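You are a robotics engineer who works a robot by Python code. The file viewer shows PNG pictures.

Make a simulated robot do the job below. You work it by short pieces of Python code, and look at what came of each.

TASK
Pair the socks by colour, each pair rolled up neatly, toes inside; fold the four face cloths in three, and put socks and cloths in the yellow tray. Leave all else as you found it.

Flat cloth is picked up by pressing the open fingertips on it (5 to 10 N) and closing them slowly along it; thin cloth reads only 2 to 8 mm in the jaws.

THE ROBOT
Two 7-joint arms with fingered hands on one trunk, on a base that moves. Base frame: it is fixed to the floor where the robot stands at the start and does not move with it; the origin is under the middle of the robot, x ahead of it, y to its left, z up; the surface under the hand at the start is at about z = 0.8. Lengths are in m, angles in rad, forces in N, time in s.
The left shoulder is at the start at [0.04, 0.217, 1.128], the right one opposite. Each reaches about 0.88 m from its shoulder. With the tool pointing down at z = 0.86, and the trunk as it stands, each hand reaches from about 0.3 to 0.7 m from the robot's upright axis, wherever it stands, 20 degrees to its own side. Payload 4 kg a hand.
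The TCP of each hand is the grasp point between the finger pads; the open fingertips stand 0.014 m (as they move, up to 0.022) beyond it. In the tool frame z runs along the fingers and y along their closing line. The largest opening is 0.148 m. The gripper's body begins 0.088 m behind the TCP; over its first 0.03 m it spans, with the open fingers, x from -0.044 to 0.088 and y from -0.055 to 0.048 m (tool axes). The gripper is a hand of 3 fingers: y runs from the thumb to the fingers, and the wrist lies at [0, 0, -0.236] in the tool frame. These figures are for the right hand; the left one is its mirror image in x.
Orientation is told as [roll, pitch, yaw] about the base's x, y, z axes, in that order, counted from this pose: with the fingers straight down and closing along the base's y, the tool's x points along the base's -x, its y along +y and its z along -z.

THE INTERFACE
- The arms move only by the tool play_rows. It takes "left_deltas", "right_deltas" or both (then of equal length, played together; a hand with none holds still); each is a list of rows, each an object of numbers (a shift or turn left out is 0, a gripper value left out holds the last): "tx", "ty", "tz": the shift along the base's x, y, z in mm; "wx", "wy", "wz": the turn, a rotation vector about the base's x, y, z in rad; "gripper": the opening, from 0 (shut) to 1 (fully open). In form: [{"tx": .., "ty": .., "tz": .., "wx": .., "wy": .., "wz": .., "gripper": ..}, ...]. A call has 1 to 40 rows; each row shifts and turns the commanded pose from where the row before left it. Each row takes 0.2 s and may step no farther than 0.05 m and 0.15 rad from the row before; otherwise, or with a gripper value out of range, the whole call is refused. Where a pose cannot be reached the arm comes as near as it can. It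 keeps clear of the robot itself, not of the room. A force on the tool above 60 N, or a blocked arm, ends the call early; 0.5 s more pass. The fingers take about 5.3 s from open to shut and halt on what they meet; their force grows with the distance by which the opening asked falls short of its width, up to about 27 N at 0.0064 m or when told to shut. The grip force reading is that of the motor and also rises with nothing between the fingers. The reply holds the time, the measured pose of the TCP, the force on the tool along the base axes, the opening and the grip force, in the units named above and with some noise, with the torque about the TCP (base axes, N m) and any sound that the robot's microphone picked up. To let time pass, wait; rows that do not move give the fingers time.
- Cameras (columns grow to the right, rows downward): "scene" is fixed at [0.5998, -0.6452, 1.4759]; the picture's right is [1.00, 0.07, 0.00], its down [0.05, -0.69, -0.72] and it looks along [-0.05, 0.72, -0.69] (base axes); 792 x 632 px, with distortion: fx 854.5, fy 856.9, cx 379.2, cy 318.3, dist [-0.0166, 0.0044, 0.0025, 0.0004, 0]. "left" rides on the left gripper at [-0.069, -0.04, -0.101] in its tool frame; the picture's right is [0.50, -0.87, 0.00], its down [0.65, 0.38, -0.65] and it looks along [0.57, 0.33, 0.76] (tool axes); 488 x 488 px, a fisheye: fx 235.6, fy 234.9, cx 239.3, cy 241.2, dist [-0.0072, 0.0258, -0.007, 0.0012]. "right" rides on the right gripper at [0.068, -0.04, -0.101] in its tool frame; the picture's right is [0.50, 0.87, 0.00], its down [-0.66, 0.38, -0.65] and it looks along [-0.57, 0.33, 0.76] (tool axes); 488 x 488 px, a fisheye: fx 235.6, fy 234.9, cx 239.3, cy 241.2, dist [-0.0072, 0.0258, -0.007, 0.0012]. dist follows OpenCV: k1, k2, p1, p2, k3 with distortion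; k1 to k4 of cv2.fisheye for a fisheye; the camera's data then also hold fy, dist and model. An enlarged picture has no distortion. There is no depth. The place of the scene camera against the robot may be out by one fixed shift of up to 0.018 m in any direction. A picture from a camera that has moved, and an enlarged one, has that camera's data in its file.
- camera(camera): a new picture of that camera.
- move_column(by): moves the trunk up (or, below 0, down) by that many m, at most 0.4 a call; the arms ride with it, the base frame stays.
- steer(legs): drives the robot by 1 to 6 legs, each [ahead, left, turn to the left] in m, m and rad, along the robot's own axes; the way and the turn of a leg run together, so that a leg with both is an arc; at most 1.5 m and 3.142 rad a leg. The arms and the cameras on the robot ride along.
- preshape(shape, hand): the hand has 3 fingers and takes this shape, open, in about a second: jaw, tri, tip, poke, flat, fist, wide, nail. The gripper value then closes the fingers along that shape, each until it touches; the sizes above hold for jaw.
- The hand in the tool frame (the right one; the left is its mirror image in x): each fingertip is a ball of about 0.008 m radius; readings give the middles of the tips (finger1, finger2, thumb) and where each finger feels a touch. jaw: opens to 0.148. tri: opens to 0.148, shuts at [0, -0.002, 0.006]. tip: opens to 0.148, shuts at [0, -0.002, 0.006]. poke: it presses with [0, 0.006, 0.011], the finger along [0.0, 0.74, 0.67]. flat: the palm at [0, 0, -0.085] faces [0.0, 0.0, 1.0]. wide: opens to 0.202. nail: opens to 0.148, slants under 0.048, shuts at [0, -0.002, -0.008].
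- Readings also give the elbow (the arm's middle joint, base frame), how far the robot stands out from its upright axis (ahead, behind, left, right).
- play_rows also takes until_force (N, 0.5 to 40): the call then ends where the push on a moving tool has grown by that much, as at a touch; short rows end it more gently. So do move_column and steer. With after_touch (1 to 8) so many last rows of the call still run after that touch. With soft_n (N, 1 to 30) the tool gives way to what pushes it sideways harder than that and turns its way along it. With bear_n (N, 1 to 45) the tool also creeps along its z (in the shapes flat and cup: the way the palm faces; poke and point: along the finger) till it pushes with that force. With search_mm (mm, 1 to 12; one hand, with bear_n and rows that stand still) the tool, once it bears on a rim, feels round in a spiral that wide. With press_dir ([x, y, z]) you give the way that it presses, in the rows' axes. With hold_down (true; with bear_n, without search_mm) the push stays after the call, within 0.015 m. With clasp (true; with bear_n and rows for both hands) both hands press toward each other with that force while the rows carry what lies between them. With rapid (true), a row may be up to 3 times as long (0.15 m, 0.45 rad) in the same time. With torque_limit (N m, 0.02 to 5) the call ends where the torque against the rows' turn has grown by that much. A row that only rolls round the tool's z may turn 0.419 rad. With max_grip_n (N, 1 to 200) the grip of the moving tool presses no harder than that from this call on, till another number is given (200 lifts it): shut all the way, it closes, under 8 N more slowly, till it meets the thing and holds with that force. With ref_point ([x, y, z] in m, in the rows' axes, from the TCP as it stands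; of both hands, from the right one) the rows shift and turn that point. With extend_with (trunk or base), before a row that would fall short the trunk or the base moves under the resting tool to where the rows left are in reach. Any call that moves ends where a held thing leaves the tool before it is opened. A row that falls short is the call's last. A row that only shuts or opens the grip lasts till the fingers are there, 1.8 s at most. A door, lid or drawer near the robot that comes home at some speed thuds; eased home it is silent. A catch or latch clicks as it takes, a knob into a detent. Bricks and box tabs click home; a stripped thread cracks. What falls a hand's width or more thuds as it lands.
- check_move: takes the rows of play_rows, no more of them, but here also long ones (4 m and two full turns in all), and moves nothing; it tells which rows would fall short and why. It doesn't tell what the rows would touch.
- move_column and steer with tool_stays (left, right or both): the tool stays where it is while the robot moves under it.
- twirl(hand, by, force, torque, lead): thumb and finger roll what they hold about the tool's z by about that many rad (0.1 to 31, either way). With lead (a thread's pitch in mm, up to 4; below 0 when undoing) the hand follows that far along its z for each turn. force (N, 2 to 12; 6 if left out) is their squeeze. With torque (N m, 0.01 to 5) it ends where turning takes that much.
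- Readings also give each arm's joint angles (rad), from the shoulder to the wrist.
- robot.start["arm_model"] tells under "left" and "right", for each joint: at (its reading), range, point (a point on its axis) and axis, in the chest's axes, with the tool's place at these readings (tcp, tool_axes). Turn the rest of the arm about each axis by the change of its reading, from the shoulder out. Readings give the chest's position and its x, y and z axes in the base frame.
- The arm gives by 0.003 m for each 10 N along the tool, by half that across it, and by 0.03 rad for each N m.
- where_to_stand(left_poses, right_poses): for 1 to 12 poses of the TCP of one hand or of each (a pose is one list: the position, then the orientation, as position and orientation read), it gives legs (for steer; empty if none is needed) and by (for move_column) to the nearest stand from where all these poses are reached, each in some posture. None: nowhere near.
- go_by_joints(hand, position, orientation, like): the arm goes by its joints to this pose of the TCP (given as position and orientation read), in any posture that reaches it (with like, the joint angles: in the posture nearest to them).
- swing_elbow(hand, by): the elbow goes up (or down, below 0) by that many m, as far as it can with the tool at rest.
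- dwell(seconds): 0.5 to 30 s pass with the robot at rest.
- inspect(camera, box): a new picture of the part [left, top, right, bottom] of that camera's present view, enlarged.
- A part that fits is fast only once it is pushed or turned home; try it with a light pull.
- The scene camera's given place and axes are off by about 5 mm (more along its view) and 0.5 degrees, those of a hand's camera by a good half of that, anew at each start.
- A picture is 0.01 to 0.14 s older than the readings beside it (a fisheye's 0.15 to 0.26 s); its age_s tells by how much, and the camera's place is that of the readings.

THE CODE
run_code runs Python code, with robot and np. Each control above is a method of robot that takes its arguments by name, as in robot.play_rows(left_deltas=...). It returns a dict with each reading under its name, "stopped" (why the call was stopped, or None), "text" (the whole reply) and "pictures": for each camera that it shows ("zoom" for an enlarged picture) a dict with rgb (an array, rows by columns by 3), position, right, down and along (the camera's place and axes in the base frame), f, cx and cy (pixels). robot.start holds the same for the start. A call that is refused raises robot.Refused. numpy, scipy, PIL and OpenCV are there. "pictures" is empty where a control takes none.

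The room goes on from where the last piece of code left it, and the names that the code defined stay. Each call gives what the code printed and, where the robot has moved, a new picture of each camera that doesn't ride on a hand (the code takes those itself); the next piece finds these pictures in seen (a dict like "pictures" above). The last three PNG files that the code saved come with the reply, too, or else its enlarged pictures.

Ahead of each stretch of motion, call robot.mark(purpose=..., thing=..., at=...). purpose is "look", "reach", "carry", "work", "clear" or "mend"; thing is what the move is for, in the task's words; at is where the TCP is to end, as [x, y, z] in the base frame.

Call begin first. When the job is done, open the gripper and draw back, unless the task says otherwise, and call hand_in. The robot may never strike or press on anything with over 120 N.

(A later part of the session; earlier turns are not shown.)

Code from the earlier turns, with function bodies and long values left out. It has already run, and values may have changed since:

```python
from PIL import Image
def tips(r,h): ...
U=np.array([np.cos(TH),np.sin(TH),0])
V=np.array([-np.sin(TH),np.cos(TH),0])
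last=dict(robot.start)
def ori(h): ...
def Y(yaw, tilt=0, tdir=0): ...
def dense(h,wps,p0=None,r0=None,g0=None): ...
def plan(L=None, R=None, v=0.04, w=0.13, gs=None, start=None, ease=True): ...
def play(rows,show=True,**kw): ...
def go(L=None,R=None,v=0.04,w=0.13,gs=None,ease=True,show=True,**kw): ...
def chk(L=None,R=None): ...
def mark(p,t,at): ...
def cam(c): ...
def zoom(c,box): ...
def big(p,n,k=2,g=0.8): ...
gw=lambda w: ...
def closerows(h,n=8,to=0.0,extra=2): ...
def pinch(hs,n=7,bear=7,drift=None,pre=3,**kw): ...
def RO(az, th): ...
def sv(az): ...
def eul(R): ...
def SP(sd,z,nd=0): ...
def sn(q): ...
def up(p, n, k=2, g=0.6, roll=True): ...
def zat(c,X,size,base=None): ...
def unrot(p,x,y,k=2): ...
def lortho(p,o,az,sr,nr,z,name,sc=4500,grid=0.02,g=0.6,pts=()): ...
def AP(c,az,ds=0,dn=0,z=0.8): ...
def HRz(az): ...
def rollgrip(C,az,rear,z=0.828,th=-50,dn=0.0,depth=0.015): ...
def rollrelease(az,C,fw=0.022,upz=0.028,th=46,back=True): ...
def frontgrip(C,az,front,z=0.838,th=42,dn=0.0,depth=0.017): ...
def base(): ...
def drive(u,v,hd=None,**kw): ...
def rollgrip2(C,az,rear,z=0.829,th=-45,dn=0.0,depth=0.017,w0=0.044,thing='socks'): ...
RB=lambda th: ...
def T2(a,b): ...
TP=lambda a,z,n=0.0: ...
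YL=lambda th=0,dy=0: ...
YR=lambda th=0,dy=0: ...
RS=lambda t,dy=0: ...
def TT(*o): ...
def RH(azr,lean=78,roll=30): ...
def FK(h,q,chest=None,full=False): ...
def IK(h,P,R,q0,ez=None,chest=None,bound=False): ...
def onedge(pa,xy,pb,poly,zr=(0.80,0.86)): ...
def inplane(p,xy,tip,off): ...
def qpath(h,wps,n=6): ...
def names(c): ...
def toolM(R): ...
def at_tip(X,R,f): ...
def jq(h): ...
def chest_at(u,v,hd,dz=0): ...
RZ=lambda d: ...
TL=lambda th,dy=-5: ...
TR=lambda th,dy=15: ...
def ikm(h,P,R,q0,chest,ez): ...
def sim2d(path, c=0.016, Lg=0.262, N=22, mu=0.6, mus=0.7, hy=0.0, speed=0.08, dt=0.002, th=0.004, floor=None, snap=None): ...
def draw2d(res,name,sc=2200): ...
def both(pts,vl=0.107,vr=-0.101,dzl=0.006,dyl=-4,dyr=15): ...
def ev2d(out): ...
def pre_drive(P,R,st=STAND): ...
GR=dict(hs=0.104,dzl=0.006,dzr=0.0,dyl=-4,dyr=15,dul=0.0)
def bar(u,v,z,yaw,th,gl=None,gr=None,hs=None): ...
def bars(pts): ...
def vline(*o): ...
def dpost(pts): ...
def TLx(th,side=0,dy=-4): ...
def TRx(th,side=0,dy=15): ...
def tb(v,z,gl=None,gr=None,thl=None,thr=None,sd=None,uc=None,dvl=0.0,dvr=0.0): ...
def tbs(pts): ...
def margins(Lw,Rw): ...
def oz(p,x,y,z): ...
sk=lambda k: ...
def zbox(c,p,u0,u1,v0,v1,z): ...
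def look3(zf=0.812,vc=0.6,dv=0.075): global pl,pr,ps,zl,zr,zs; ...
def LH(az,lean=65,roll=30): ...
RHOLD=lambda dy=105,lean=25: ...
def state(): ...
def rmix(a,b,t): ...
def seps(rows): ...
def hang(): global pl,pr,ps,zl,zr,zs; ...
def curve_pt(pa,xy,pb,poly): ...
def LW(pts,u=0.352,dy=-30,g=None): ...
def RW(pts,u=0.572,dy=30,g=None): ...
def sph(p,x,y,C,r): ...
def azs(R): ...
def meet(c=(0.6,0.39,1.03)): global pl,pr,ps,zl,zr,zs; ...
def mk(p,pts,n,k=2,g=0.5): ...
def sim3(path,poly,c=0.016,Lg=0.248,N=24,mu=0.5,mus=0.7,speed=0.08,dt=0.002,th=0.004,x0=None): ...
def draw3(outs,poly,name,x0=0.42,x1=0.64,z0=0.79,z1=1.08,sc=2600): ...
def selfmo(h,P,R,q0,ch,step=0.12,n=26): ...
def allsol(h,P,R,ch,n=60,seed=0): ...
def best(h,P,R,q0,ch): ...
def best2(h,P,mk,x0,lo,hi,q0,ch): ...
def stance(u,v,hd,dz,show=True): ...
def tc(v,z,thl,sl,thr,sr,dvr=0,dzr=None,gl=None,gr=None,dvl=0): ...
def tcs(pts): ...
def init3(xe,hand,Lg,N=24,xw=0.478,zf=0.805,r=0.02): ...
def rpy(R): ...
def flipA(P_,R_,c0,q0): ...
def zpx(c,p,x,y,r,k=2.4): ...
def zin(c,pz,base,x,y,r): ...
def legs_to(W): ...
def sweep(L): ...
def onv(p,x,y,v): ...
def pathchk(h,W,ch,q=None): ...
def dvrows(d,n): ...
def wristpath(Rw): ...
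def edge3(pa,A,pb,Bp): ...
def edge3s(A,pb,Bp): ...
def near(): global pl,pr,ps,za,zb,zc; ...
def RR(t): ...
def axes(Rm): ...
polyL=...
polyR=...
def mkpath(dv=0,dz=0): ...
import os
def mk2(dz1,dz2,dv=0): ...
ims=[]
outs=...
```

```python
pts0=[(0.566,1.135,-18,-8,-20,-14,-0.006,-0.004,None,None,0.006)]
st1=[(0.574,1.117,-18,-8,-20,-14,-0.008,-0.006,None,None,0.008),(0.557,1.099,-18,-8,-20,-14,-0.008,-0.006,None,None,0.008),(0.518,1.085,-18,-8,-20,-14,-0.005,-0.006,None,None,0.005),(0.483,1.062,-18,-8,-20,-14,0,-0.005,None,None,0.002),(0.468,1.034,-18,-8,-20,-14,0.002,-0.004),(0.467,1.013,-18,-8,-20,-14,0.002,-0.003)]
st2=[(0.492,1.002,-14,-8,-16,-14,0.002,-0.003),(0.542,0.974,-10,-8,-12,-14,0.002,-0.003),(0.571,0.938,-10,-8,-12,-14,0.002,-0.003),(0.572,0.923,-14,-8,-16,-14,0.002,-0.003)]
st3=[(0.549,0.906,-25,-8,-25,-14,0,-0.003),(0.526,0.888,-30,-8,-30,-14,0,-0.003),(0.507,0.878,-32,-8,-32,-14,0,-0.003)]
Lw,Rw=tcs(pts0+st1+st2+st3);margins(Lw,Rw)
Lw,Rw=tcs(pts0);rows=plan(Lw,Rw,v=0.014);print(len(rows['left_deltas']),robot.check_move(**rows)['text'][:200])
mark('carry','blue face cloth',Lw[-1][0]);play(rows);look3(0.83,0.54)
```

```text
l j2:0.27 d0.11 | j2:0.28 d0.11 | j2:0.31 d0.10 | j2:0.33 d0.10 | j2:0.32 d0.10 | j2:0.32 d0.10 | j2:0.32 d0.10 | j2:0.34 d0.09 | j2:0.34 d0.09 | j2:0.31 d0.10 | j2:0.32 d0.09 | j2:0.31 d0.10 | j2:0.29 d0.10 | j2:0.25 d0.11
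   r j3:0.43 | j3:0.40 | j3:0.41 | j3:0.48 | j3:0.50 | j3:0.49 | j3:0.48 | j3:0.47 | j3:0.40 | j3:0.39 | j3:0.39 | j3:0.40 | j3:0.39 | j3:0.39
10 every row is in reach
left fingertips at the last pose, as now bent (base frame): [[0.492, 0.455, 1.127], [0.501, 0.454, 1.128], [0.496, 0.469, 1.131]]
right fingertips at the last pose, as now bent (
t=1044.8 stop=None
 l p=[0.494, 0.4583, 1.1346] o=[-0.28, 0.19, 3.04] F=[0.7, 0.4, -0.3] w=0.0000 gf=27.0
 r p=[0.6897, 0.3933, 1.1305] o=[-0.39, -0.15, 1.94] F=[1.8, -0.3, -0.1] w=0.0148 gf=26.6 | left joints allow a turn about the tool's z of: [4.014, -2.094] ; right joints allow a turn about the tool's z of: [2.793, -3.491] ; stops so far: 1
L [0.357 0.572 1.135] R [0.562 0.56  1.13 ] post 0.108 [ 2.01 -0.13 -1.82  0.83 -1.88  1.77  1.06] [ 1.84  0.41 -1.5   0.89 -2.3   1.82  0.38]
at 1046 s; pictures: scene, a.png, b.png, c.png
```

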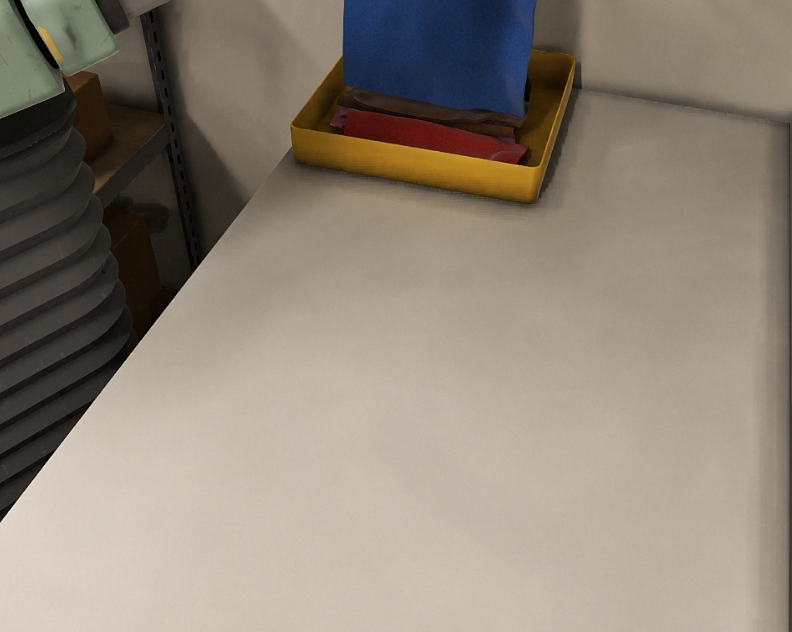

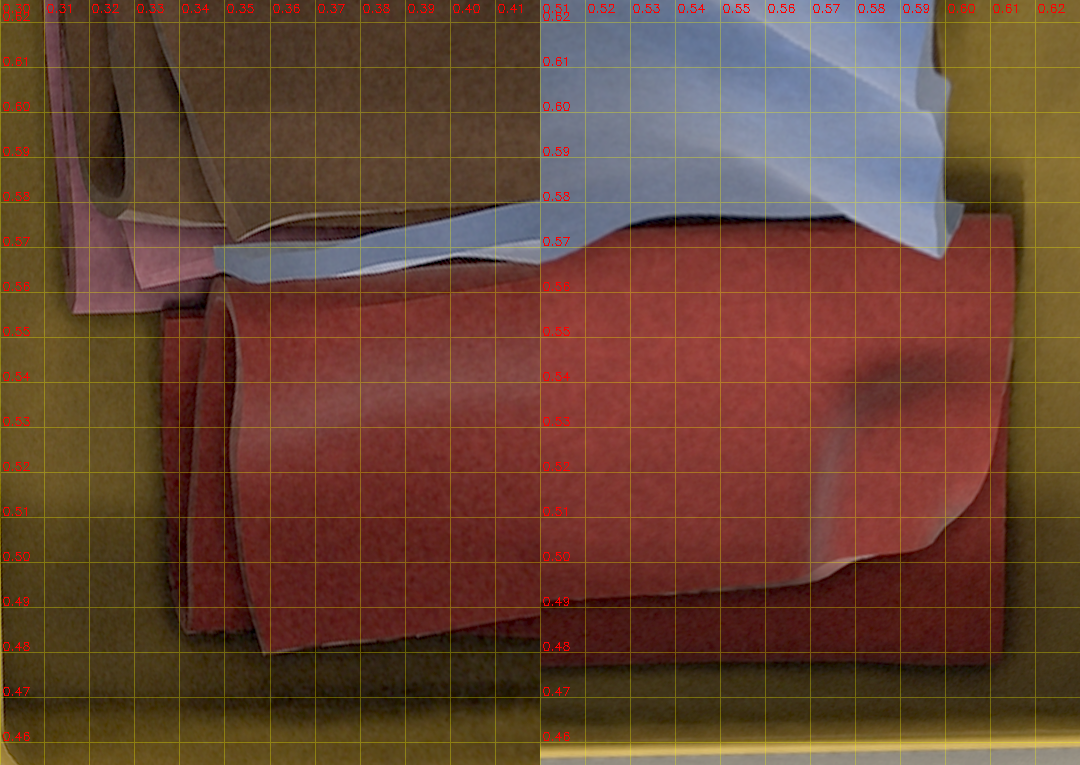

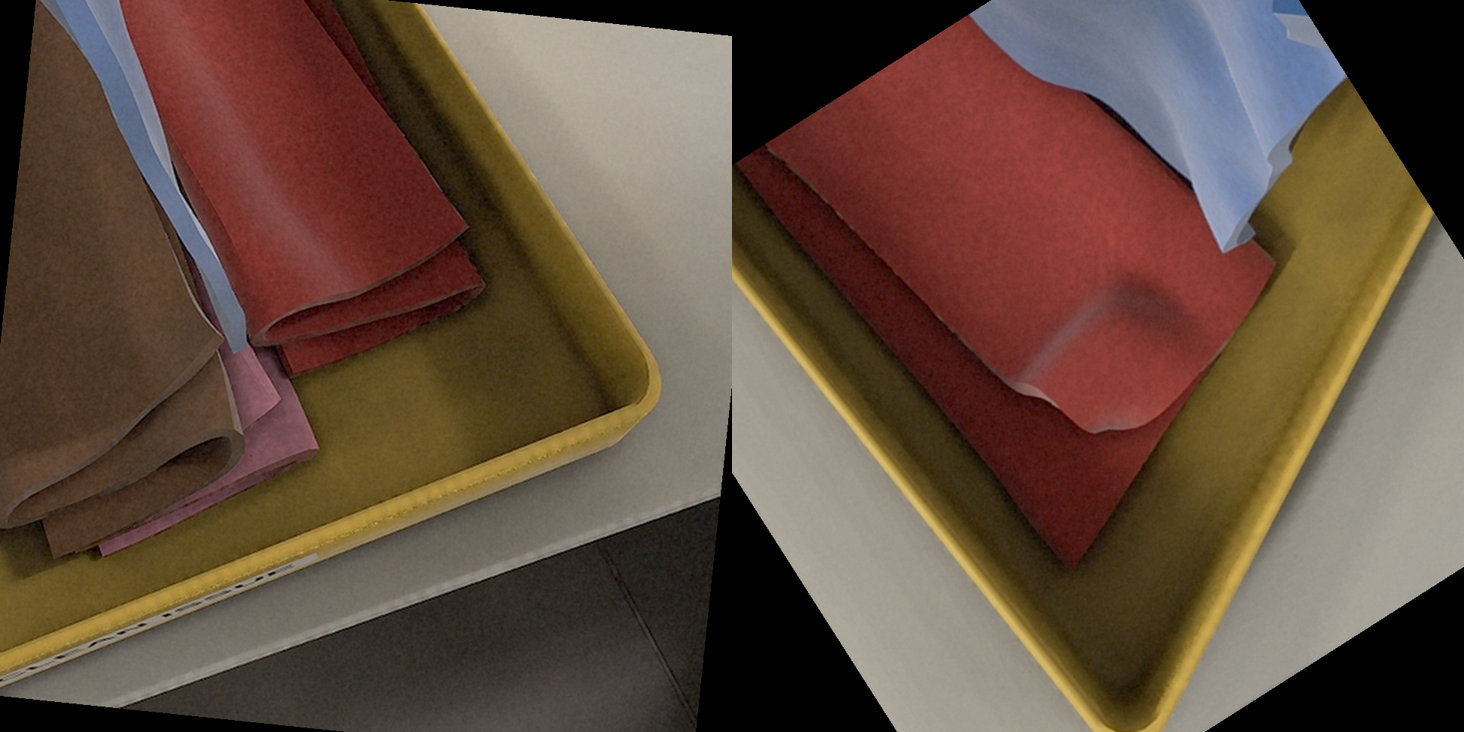

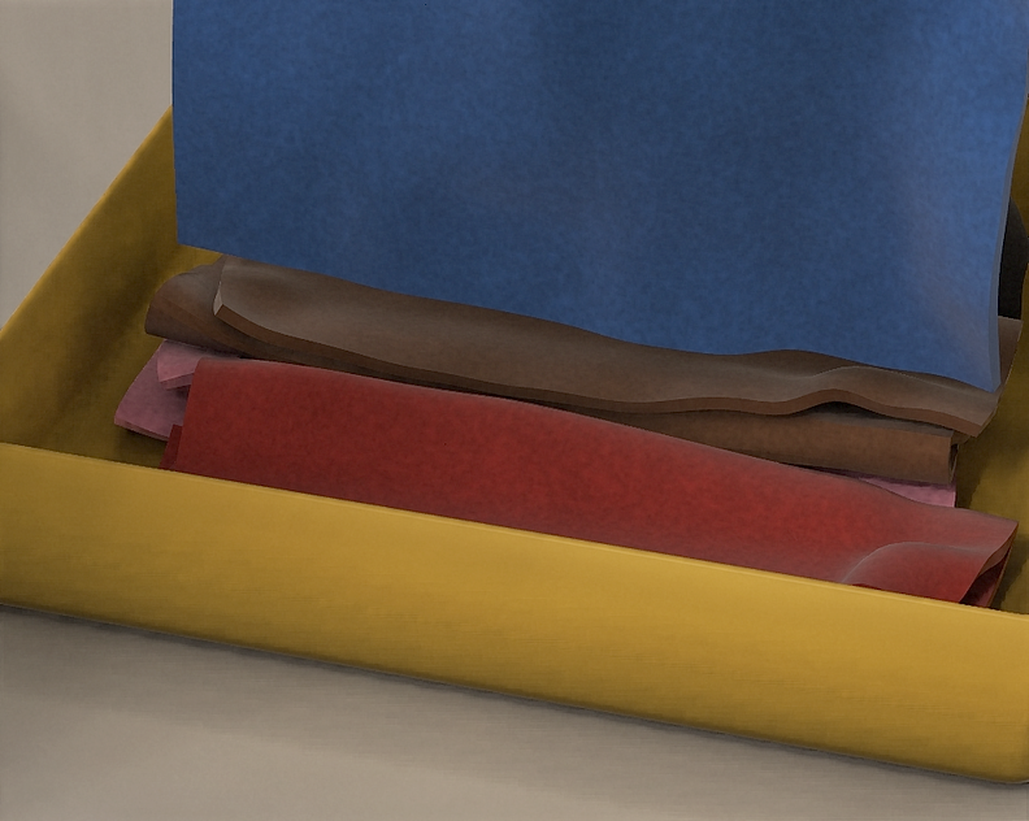

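```python
st1=[(0.571,1.119,-18,-8,-20,-14,-0.004,-0.007,None,None,0.006),(0.556,1.100,-18,-8,-20,-14,-0.002,-0.008,None,None,0.006),(0.518,1.085,-18,-8,-20,-14,0,-0.008,None,None,0.004),(0.483,1.062,-18,-8,-20,-14,0.002,-0.007,None,None,0.002),(0.469,1.036,-18,-8,-20,-14,0.003,-0.005),(0.468,1.017,-18,-8,-20,-14,0.003,-0.004)]
Lw,Rw=tcs(st1);rows=plan(Lw,Rw,v=0.011);print(len(rows['left_deltas']),robot.check_move(**rows)['text'][:30])
mark('work','blue face cloth',Lw[-1][0]);play(rows);look3(0.83,0.53)
```

```text
18 every row is in reach
left fin
t=1050.6 stop=None
 l p=[0.4671, 0.3582, 1.0171] o=[-0.28, 0.19, 3.05] F=[-0.1, 0.0, 0.2] w=0.0000 gf=27.1
 r p=[0.6667, 0.3068, 1.0134] o=[-0.4, -0.16, 1.94] F=[1.7, -0.1, -0.3] w=0.0148 gf=27.7 | left joints allow a turn about the tool's z of: [4.712, -1.745] ; right joints allow a turn about the tool's z of: [2.618, -4.014] ; stops so far: 1
L [0.357 0.468 1.017] R [0.563 0.471 1.013] post 0.098 [ 1.89 -0.09 -1.8   1.37 -2.04  1.63  1.66] [ 1.63  0.76 -1.48  1.53 -2.39  1.71  0.74]
at 1051 s; pictures: scene, a.png, b.png, c.png
```

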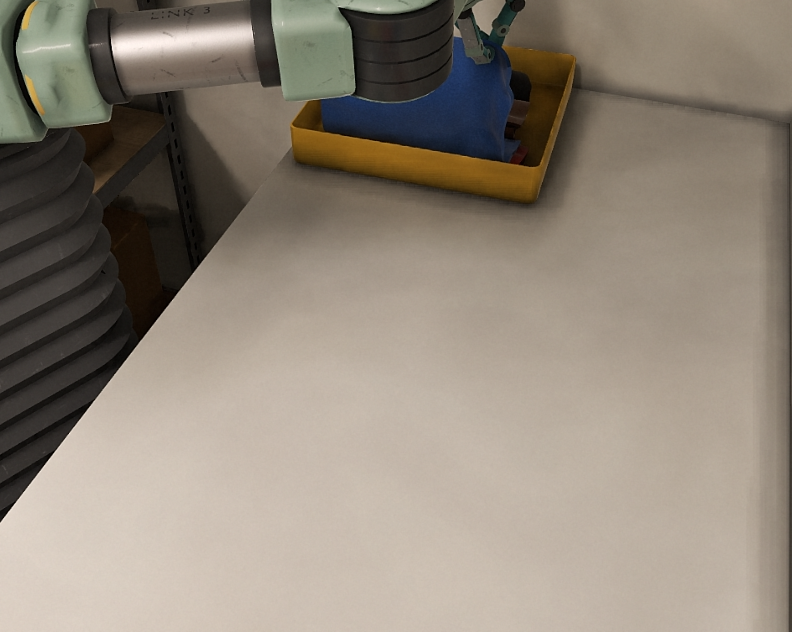

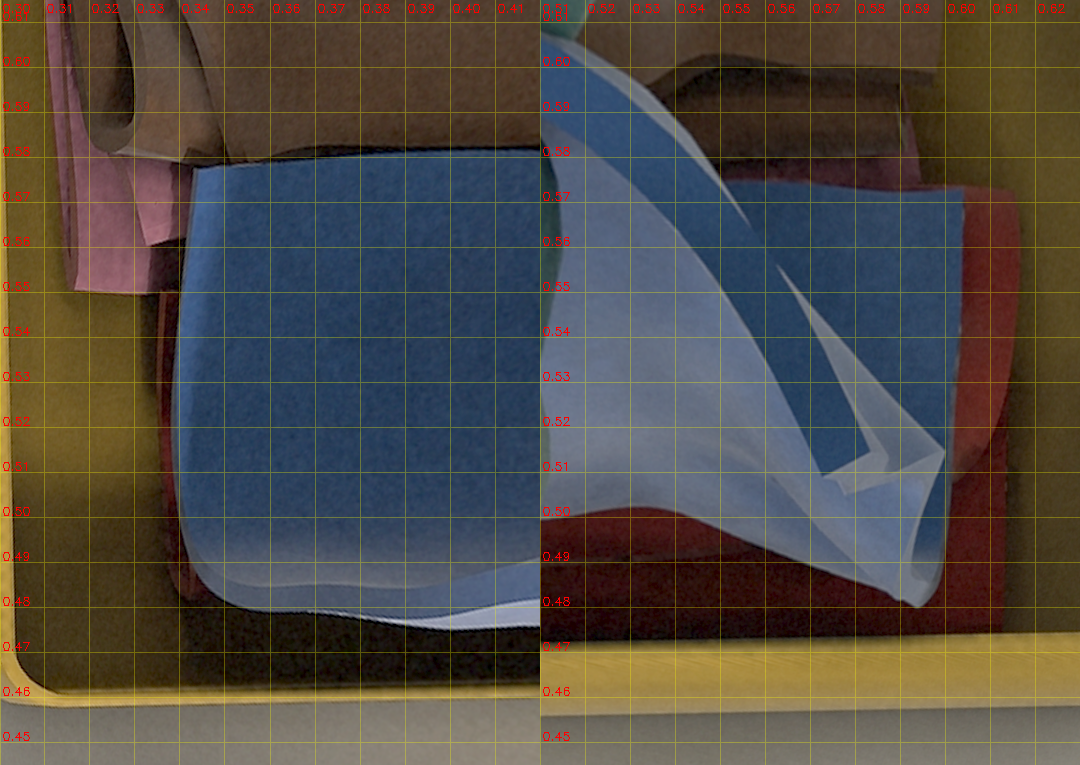

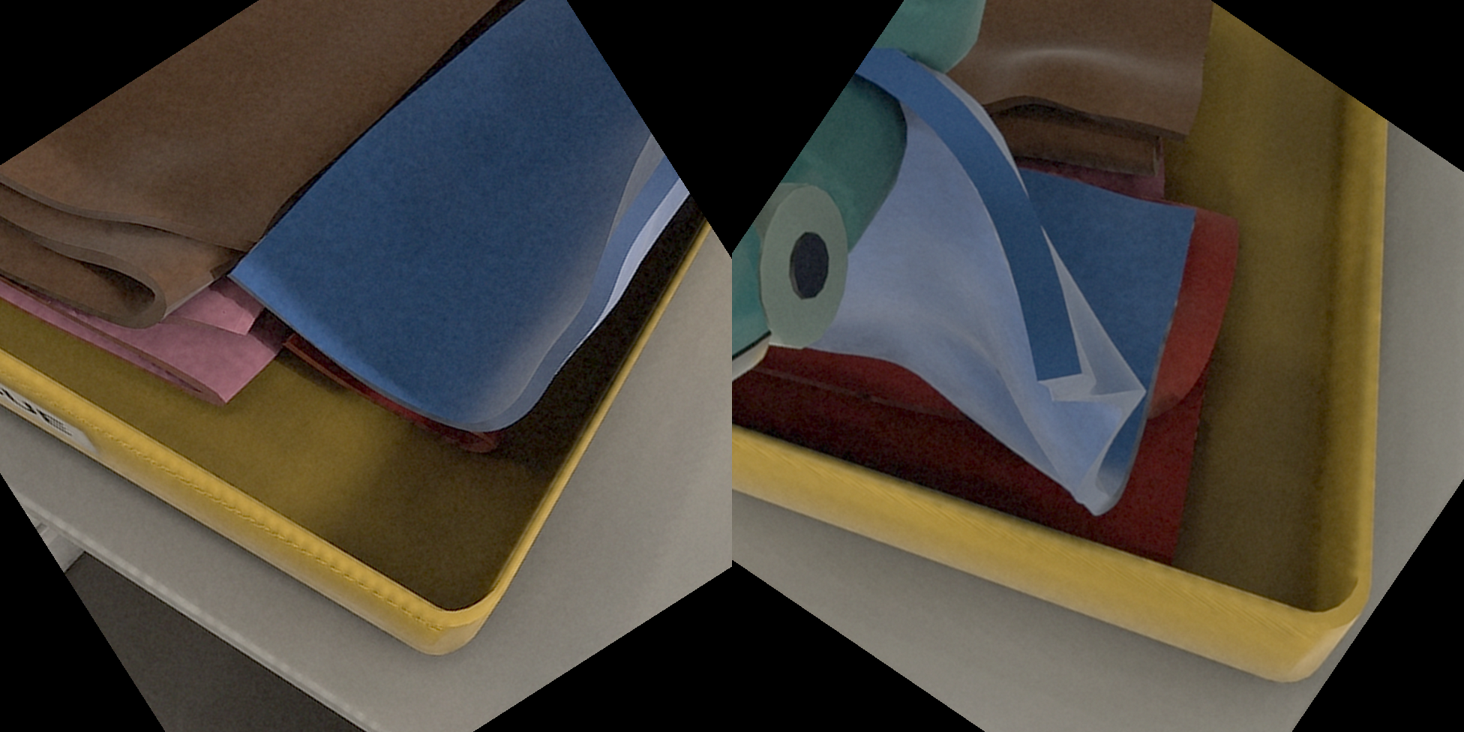

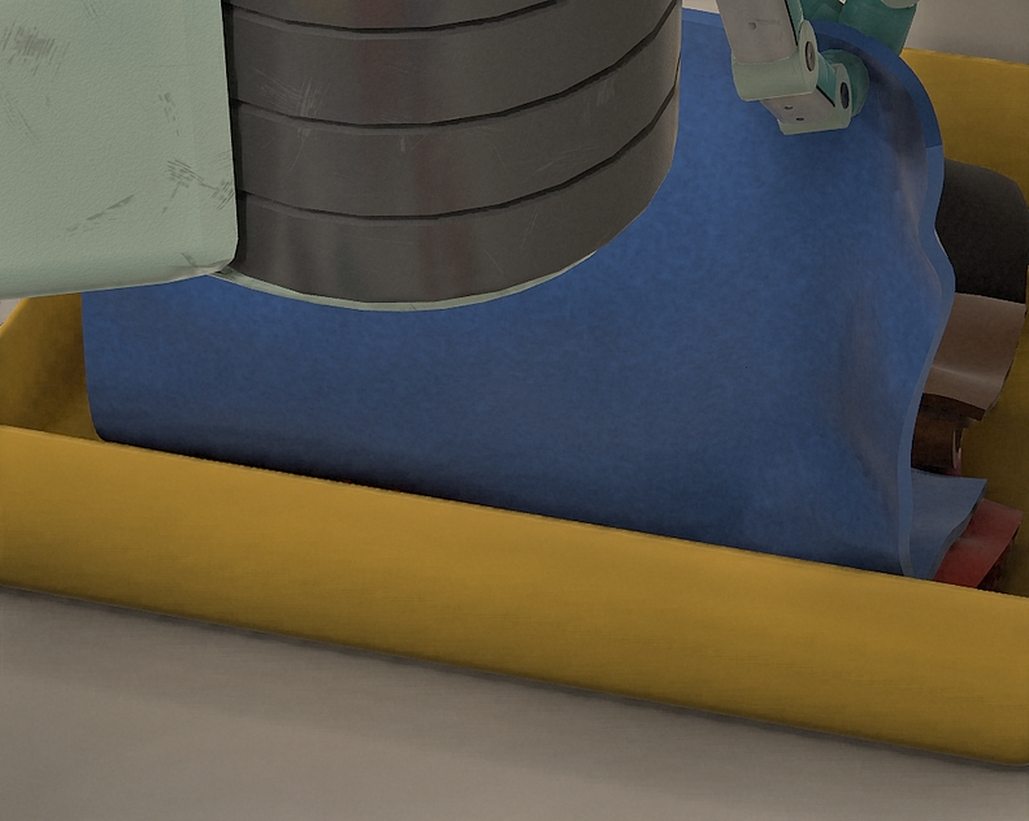

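```python
def init4(hand,xw,zf0,zf1,Lg=0.259,N=24,r=0.022):
    P=np.array([hand,(xw-0.004,0.92),(xw,zf0+r)]+[(xw+r-r*np.cos(a),zf0+r-r*np.sin(a)) for a in np.linspace(0.2,np.pi/2,6)]+[(0.56,zf1),(0.7,zf1)])
    s=np.r_[0,np.cumsum(np.linalg.norm(np.diff(P,axis=0),axis=1))];t=np.linspace(0,Lg,N+1)
    return np.c_[np.interp(t,s,P[:,0]),np.interp(t,s,P[:,1])]
polyL=[(0.3,0.8),(0.458,0.8),(0.458,0.858),(0.465,0.858),(0.468,0.803),(0.479,0.803),(0.481,0.824),(0.50,0.830),(0.53,0.835),(0.56,0.839),(0.575,0.838),(0.58,0.846),(0.7,0.85)]
xL=init4((0.468,1.017),0.482,0.834,0.842);xR=init4((0.471,1.013),0.488,0.830,0.830);print(xL[-1],xR[-1])
def rest(z0,d=0):
    return [(0.468,z0,-18),(0.474,z0-0.004,-17),(0.497,z0-0.015+d,-14),(0.545,z0-0.043+d,-10),(0.575,z0-0.079+d,-10),(0.577,z0-0.094+d,-14),(0.553,z0-0.111+d,-25),(0.527,z0-0.129+d,-32),(0.506,z0-0.139+d,-35)]
ims=[]
for poly,x_,z0 in((polyL,xL,1.017),(polyR,xR,1.013)):
    outs=[sim3(rest(z0,d),poly,c=c_,Lg=0.259,mu=0.7,speed=0.055,x0=x_) for c_,d in((0.017,0),(0.020,0),(0.018,0.004))]
    draw3(outs,poly,'a.png',z1=0.98,x0=0.44,x1=0.62,sc=2400);ims.append(np.array(Image.open('a.png')))
Image.fromarray(np.vstack(ims)).save('a.png')
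```

```text
[0.56633665 0.842     ] [0.57252242 0.83      ]
at 1051 s; pictures: a.png
```

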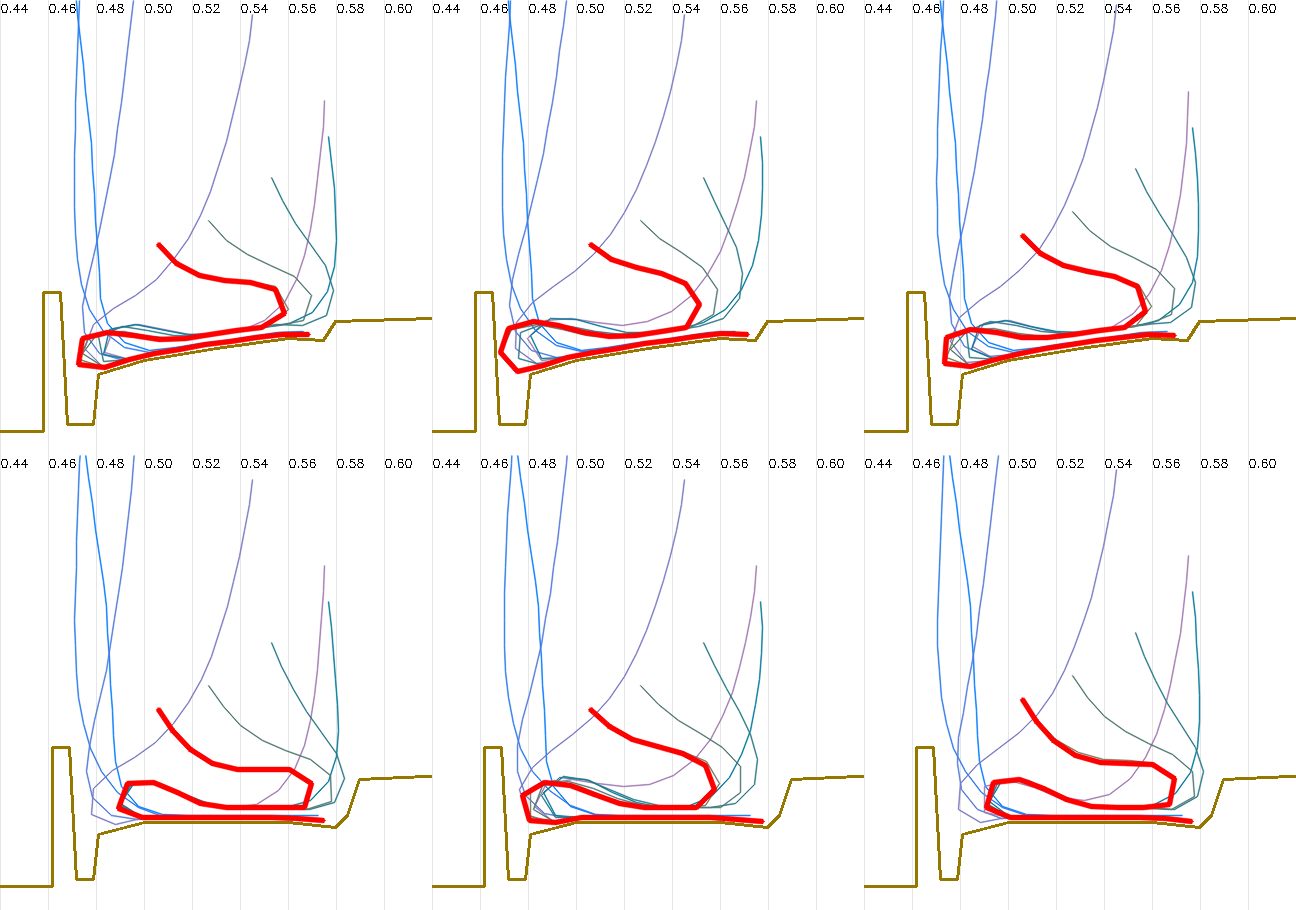

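```python
def rest(z0,d=0,e=0):
    return [(0.468,z0,-18),(0.476,z0-0.002,-17),(0.502,z0-0.012+d,-14),(0.548,z0-0.039+d,-10),(0.580+e,z0-0.074+d,-10),(0.584+e,z0-0.094+d,-14),(0.560+e,z0-0.114,-25),(0.530,z0-0.131,-32),(0.506,z0-0.140,-35)]
ims=[]
for poly,x_,z0 in((polyL,xL,1.017),(polyR,xR,1.013)):
    outs=[sim3(rest(z0,d,e),poly,c=c_,Lg=0.259,mu=0.7,speed=0.055,x0=x_) for c_,d,e in((0.017,0,0),(0.020,0,0),(0.018,0.004,0.003))]
    draw3(outs,poly,'a.png',z1=0.98,x0=0.44,x1=0.62,sc=2400);ims.append(np.array(Image.open('a.png')))
Image.fromarray(np.vstack(ims)).save('a.png')
```

```text
at 1051 s; pictures: a.png
```

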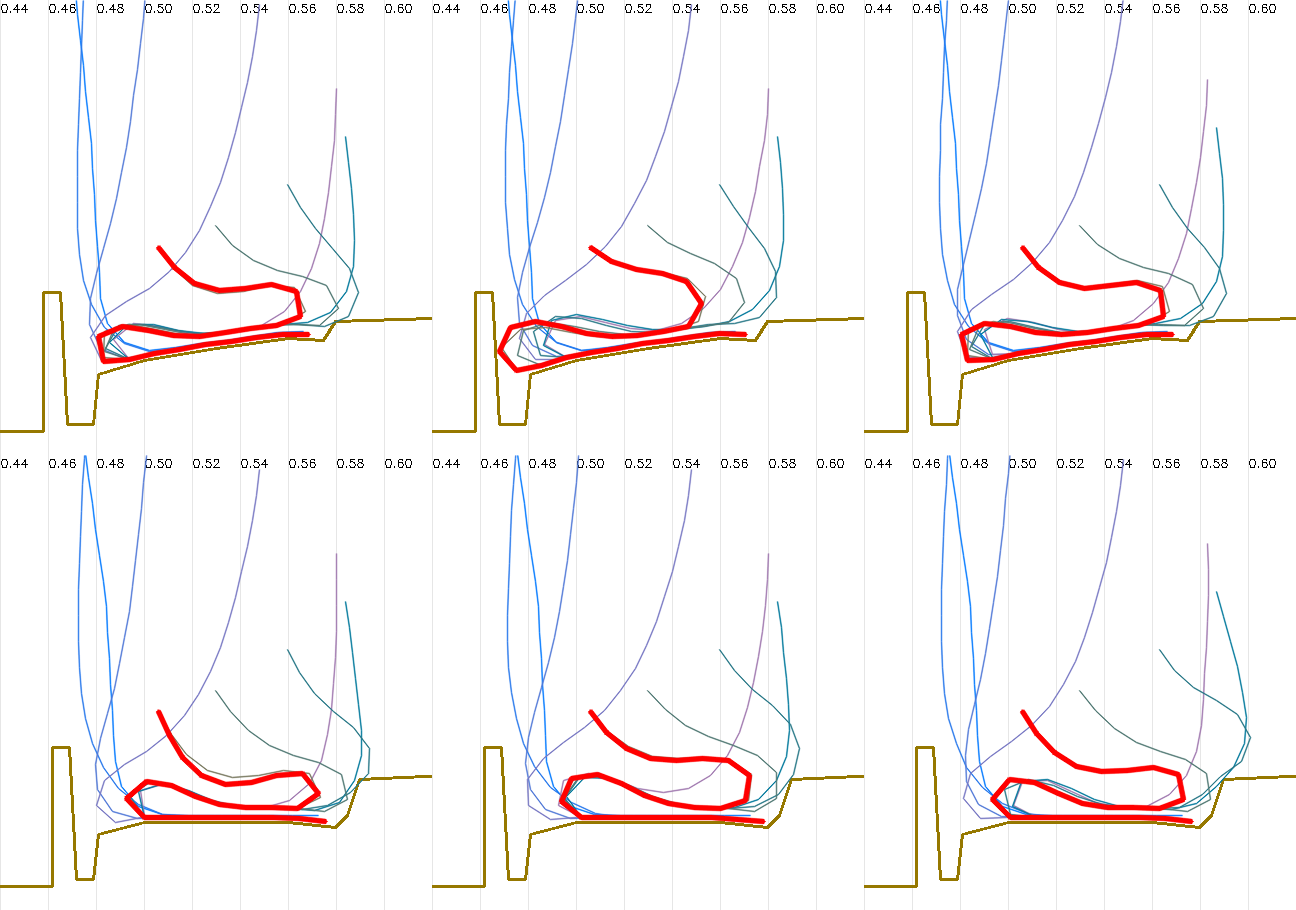

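```python
st2=[(0.476,1.015,-17,-8,-19,-14,0.002,-0.005),(0.502,1.005,-14,-8,-16,-14,0,-0.006),(0.548,0.978,-10,-8,-12,-14,-0.002,-0.007),(0.580,0.943,-10,-8,-12,-14,-0.003,-0.007),(0.584,0.925,-14,-8,-16,-14,-0.004,-0.006)]
Lw,Rw=tcs(st2);margins(Lw,Rw);rows=plan(Lw,Rw,v=0.011);print(len(rows['left_deltas']),robot.check_move(**rows)['text'][:30])
mark('work','blue face cloth',Lw[-1][0]);play(rows);look3(0.84,0.53)
```

```text
l j2:0.32 d0.09 | j2:0.34 d0.09 | j2:0.33 d0.09 | j2:0.31 d0.10 | j2:0.31 d0.10
   r j3:0.51 | j3:0.47 | j3:0.40 | j3:0.39 | j3:0.39
16 every row is in reach
left fin
t=1054.9 stop=None
 l p=[0.4986, 0.47, 0.9255] o=[-0.22, 0.18, 3.05] F=[0.0, -0.3, 1.0] w=0.0000 gf=27.1
 r p=[0.6953, 0.412, 0.9187] o=[-0.35, -0.1, 1.91] F=[1.8, 0.2, 0.8] w=0.0148 gf=26.9 | left joints allow a turn about the tool's z of: [4.189, -1.92] ; right joints allow a turn about the tool's z of: [2.618, -3.665] ; stops so far: 1
L [0.358 0.584 0.926] R [0.563 0.58  0.919] post 0.091 [ 1.66 -0.07 -1.86  0.95 -2.    1.45  1.31] [ 1.49  0.36 -1.49  0.83 -2.34  1.51  0.56]
at 1055 s; pictures: scene, a.png, b.png, c.png
```

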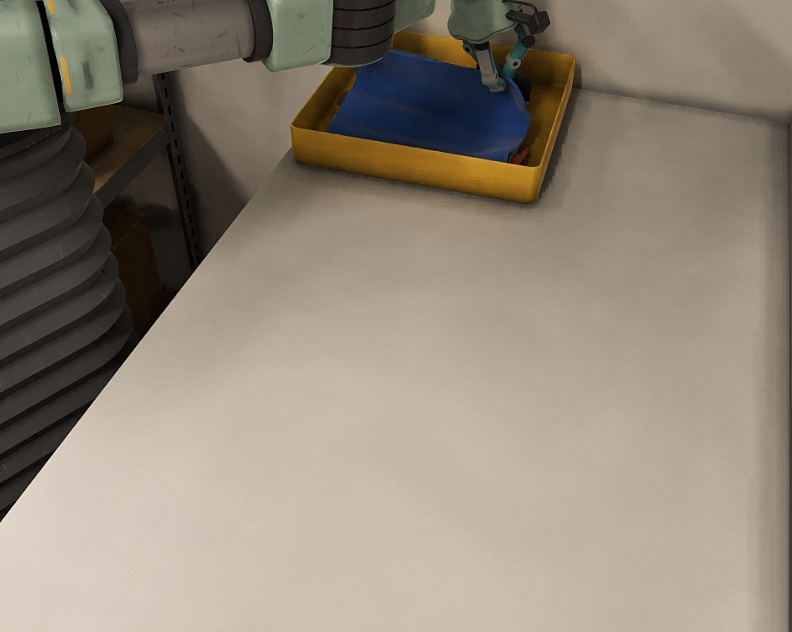

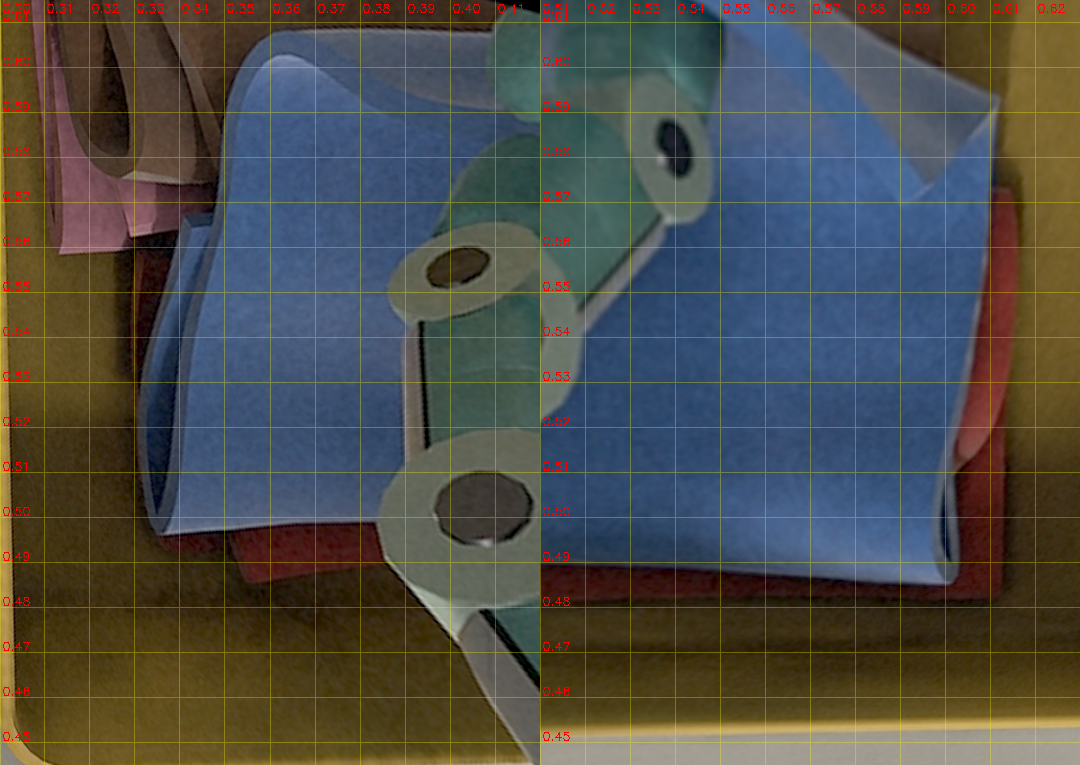

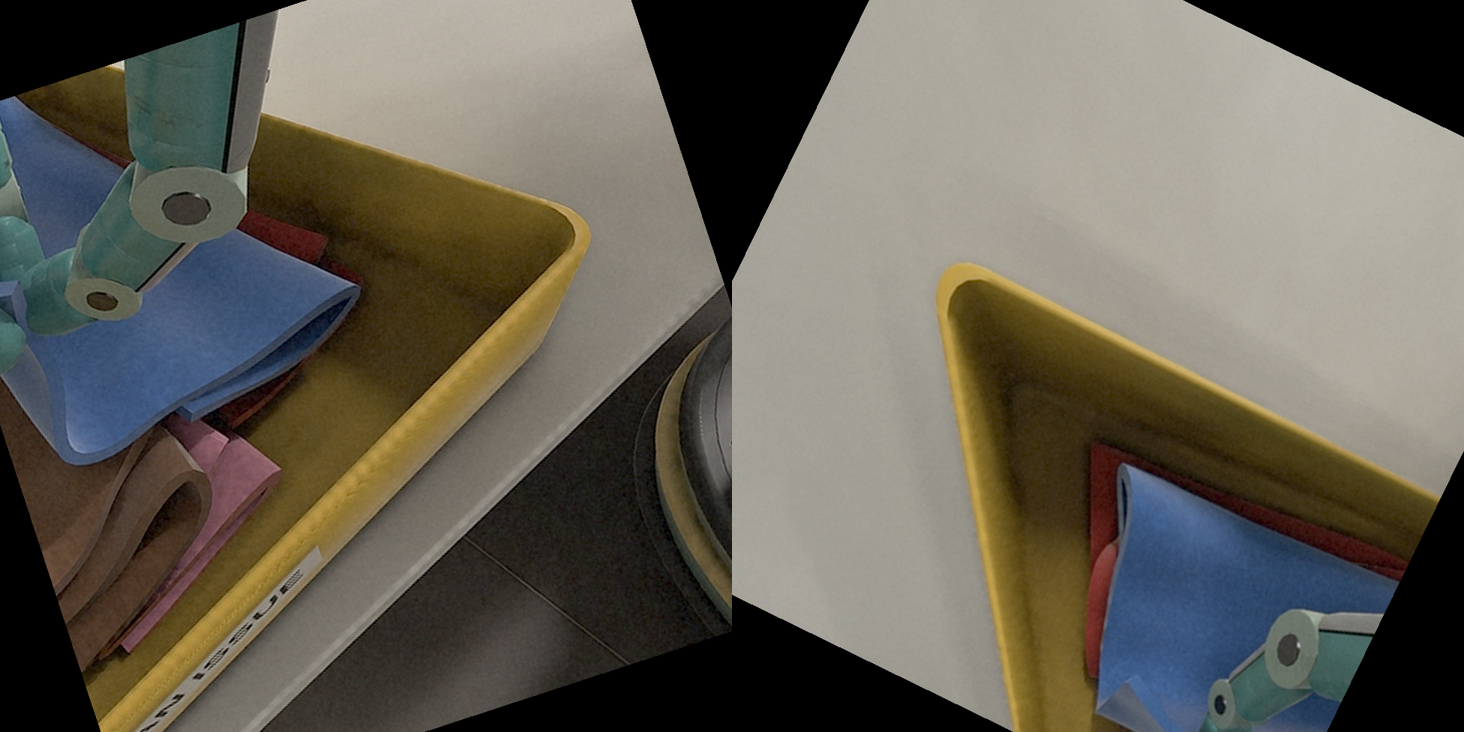

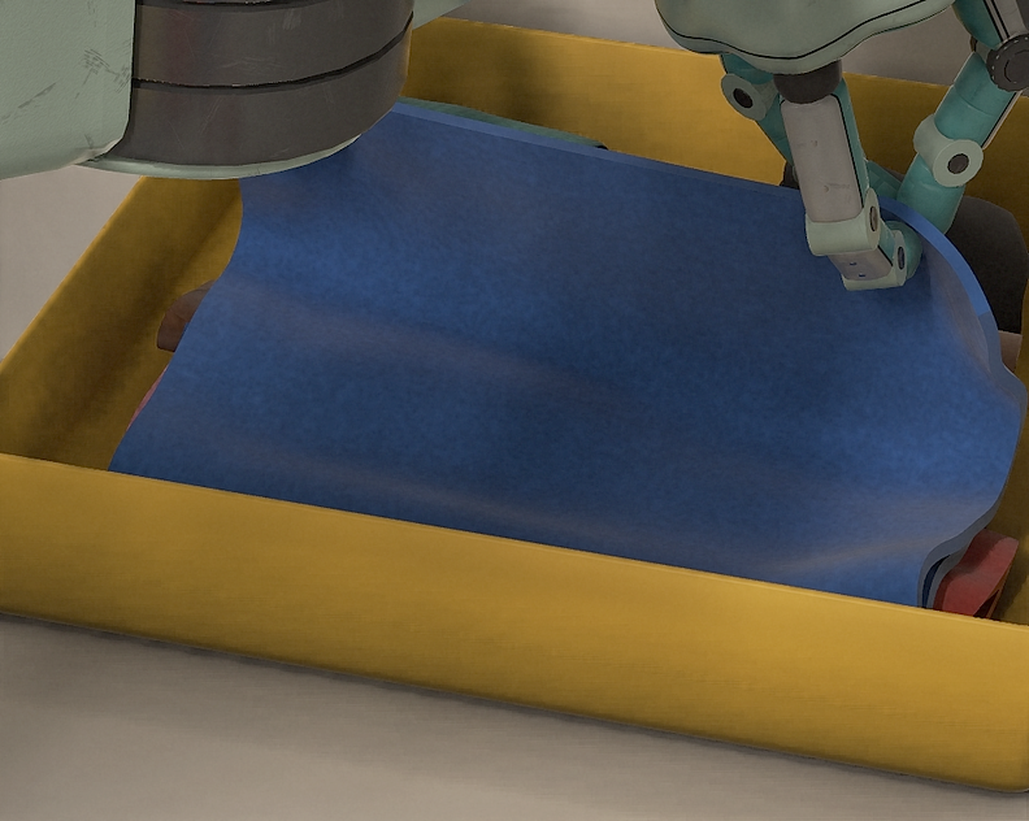

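```python
st3=[(0.562,0.909,-24,-8,-25,-14,-0.005,-0.005),(0.532,0.896,-30,-8,-31,-14,-0.006,-0.003),(0.504,0.891,-32,-8,-33,-14,-0.008,-0.001),(0.508,0.879,-32,-8,-33,-14,-0.004,-0.003)]
Lw,Rw=tcs(st3);margins(Lw,Rw);rows=plan(Lw,Rw,v=0.010);print(len(rows['left_deltas']),robot.check_move(**rows)['text'][:30])
mark('work','blue face cloth',Lw[-1][0]);play(rows,until_force=8);look3(0.855,0.53)
```

```text
l j2:0.32 d0.09 | j2:0.29 d0.10 | j2:0.25 d0.11 | j2:0.25 d0.11
   r j3:0.40 | j3:0.39 | j3:0.39 | j3:0.39
13 every row is in reach
left fin
t=1060.4 stop=None
 l p=[0.4769, 0.3966, 0.8787] o=[-0.52, 0.23, 3.03] F=[0.1, -0.5, 0.3] w=0.0000 gf=26.5
 r p=[0.6751, 0.3379, 0.8761] o=[-0.54, -0.32, 2.03] F=[2.6, -1.0, 0.2] w=0.0148 gf=27.1 | left joints allow a turn about the tool's z of: [5.061, -1.396] ; right joints allow a turn about the tool's z of: [2.443, -4.712] ; stops so far: 1
L [0.356 0.508 0.879] R [0.563 0.503 0.876] post 0.112 [ 1.67 -0.17 -2.04  1.36 -2.39  1.5   1.94] [ 1.24  0.78 -1.37  1.53 -2.54  1.22  0.97]
at 1060 s; pictures: scene, a.png, b.png, c.png
```

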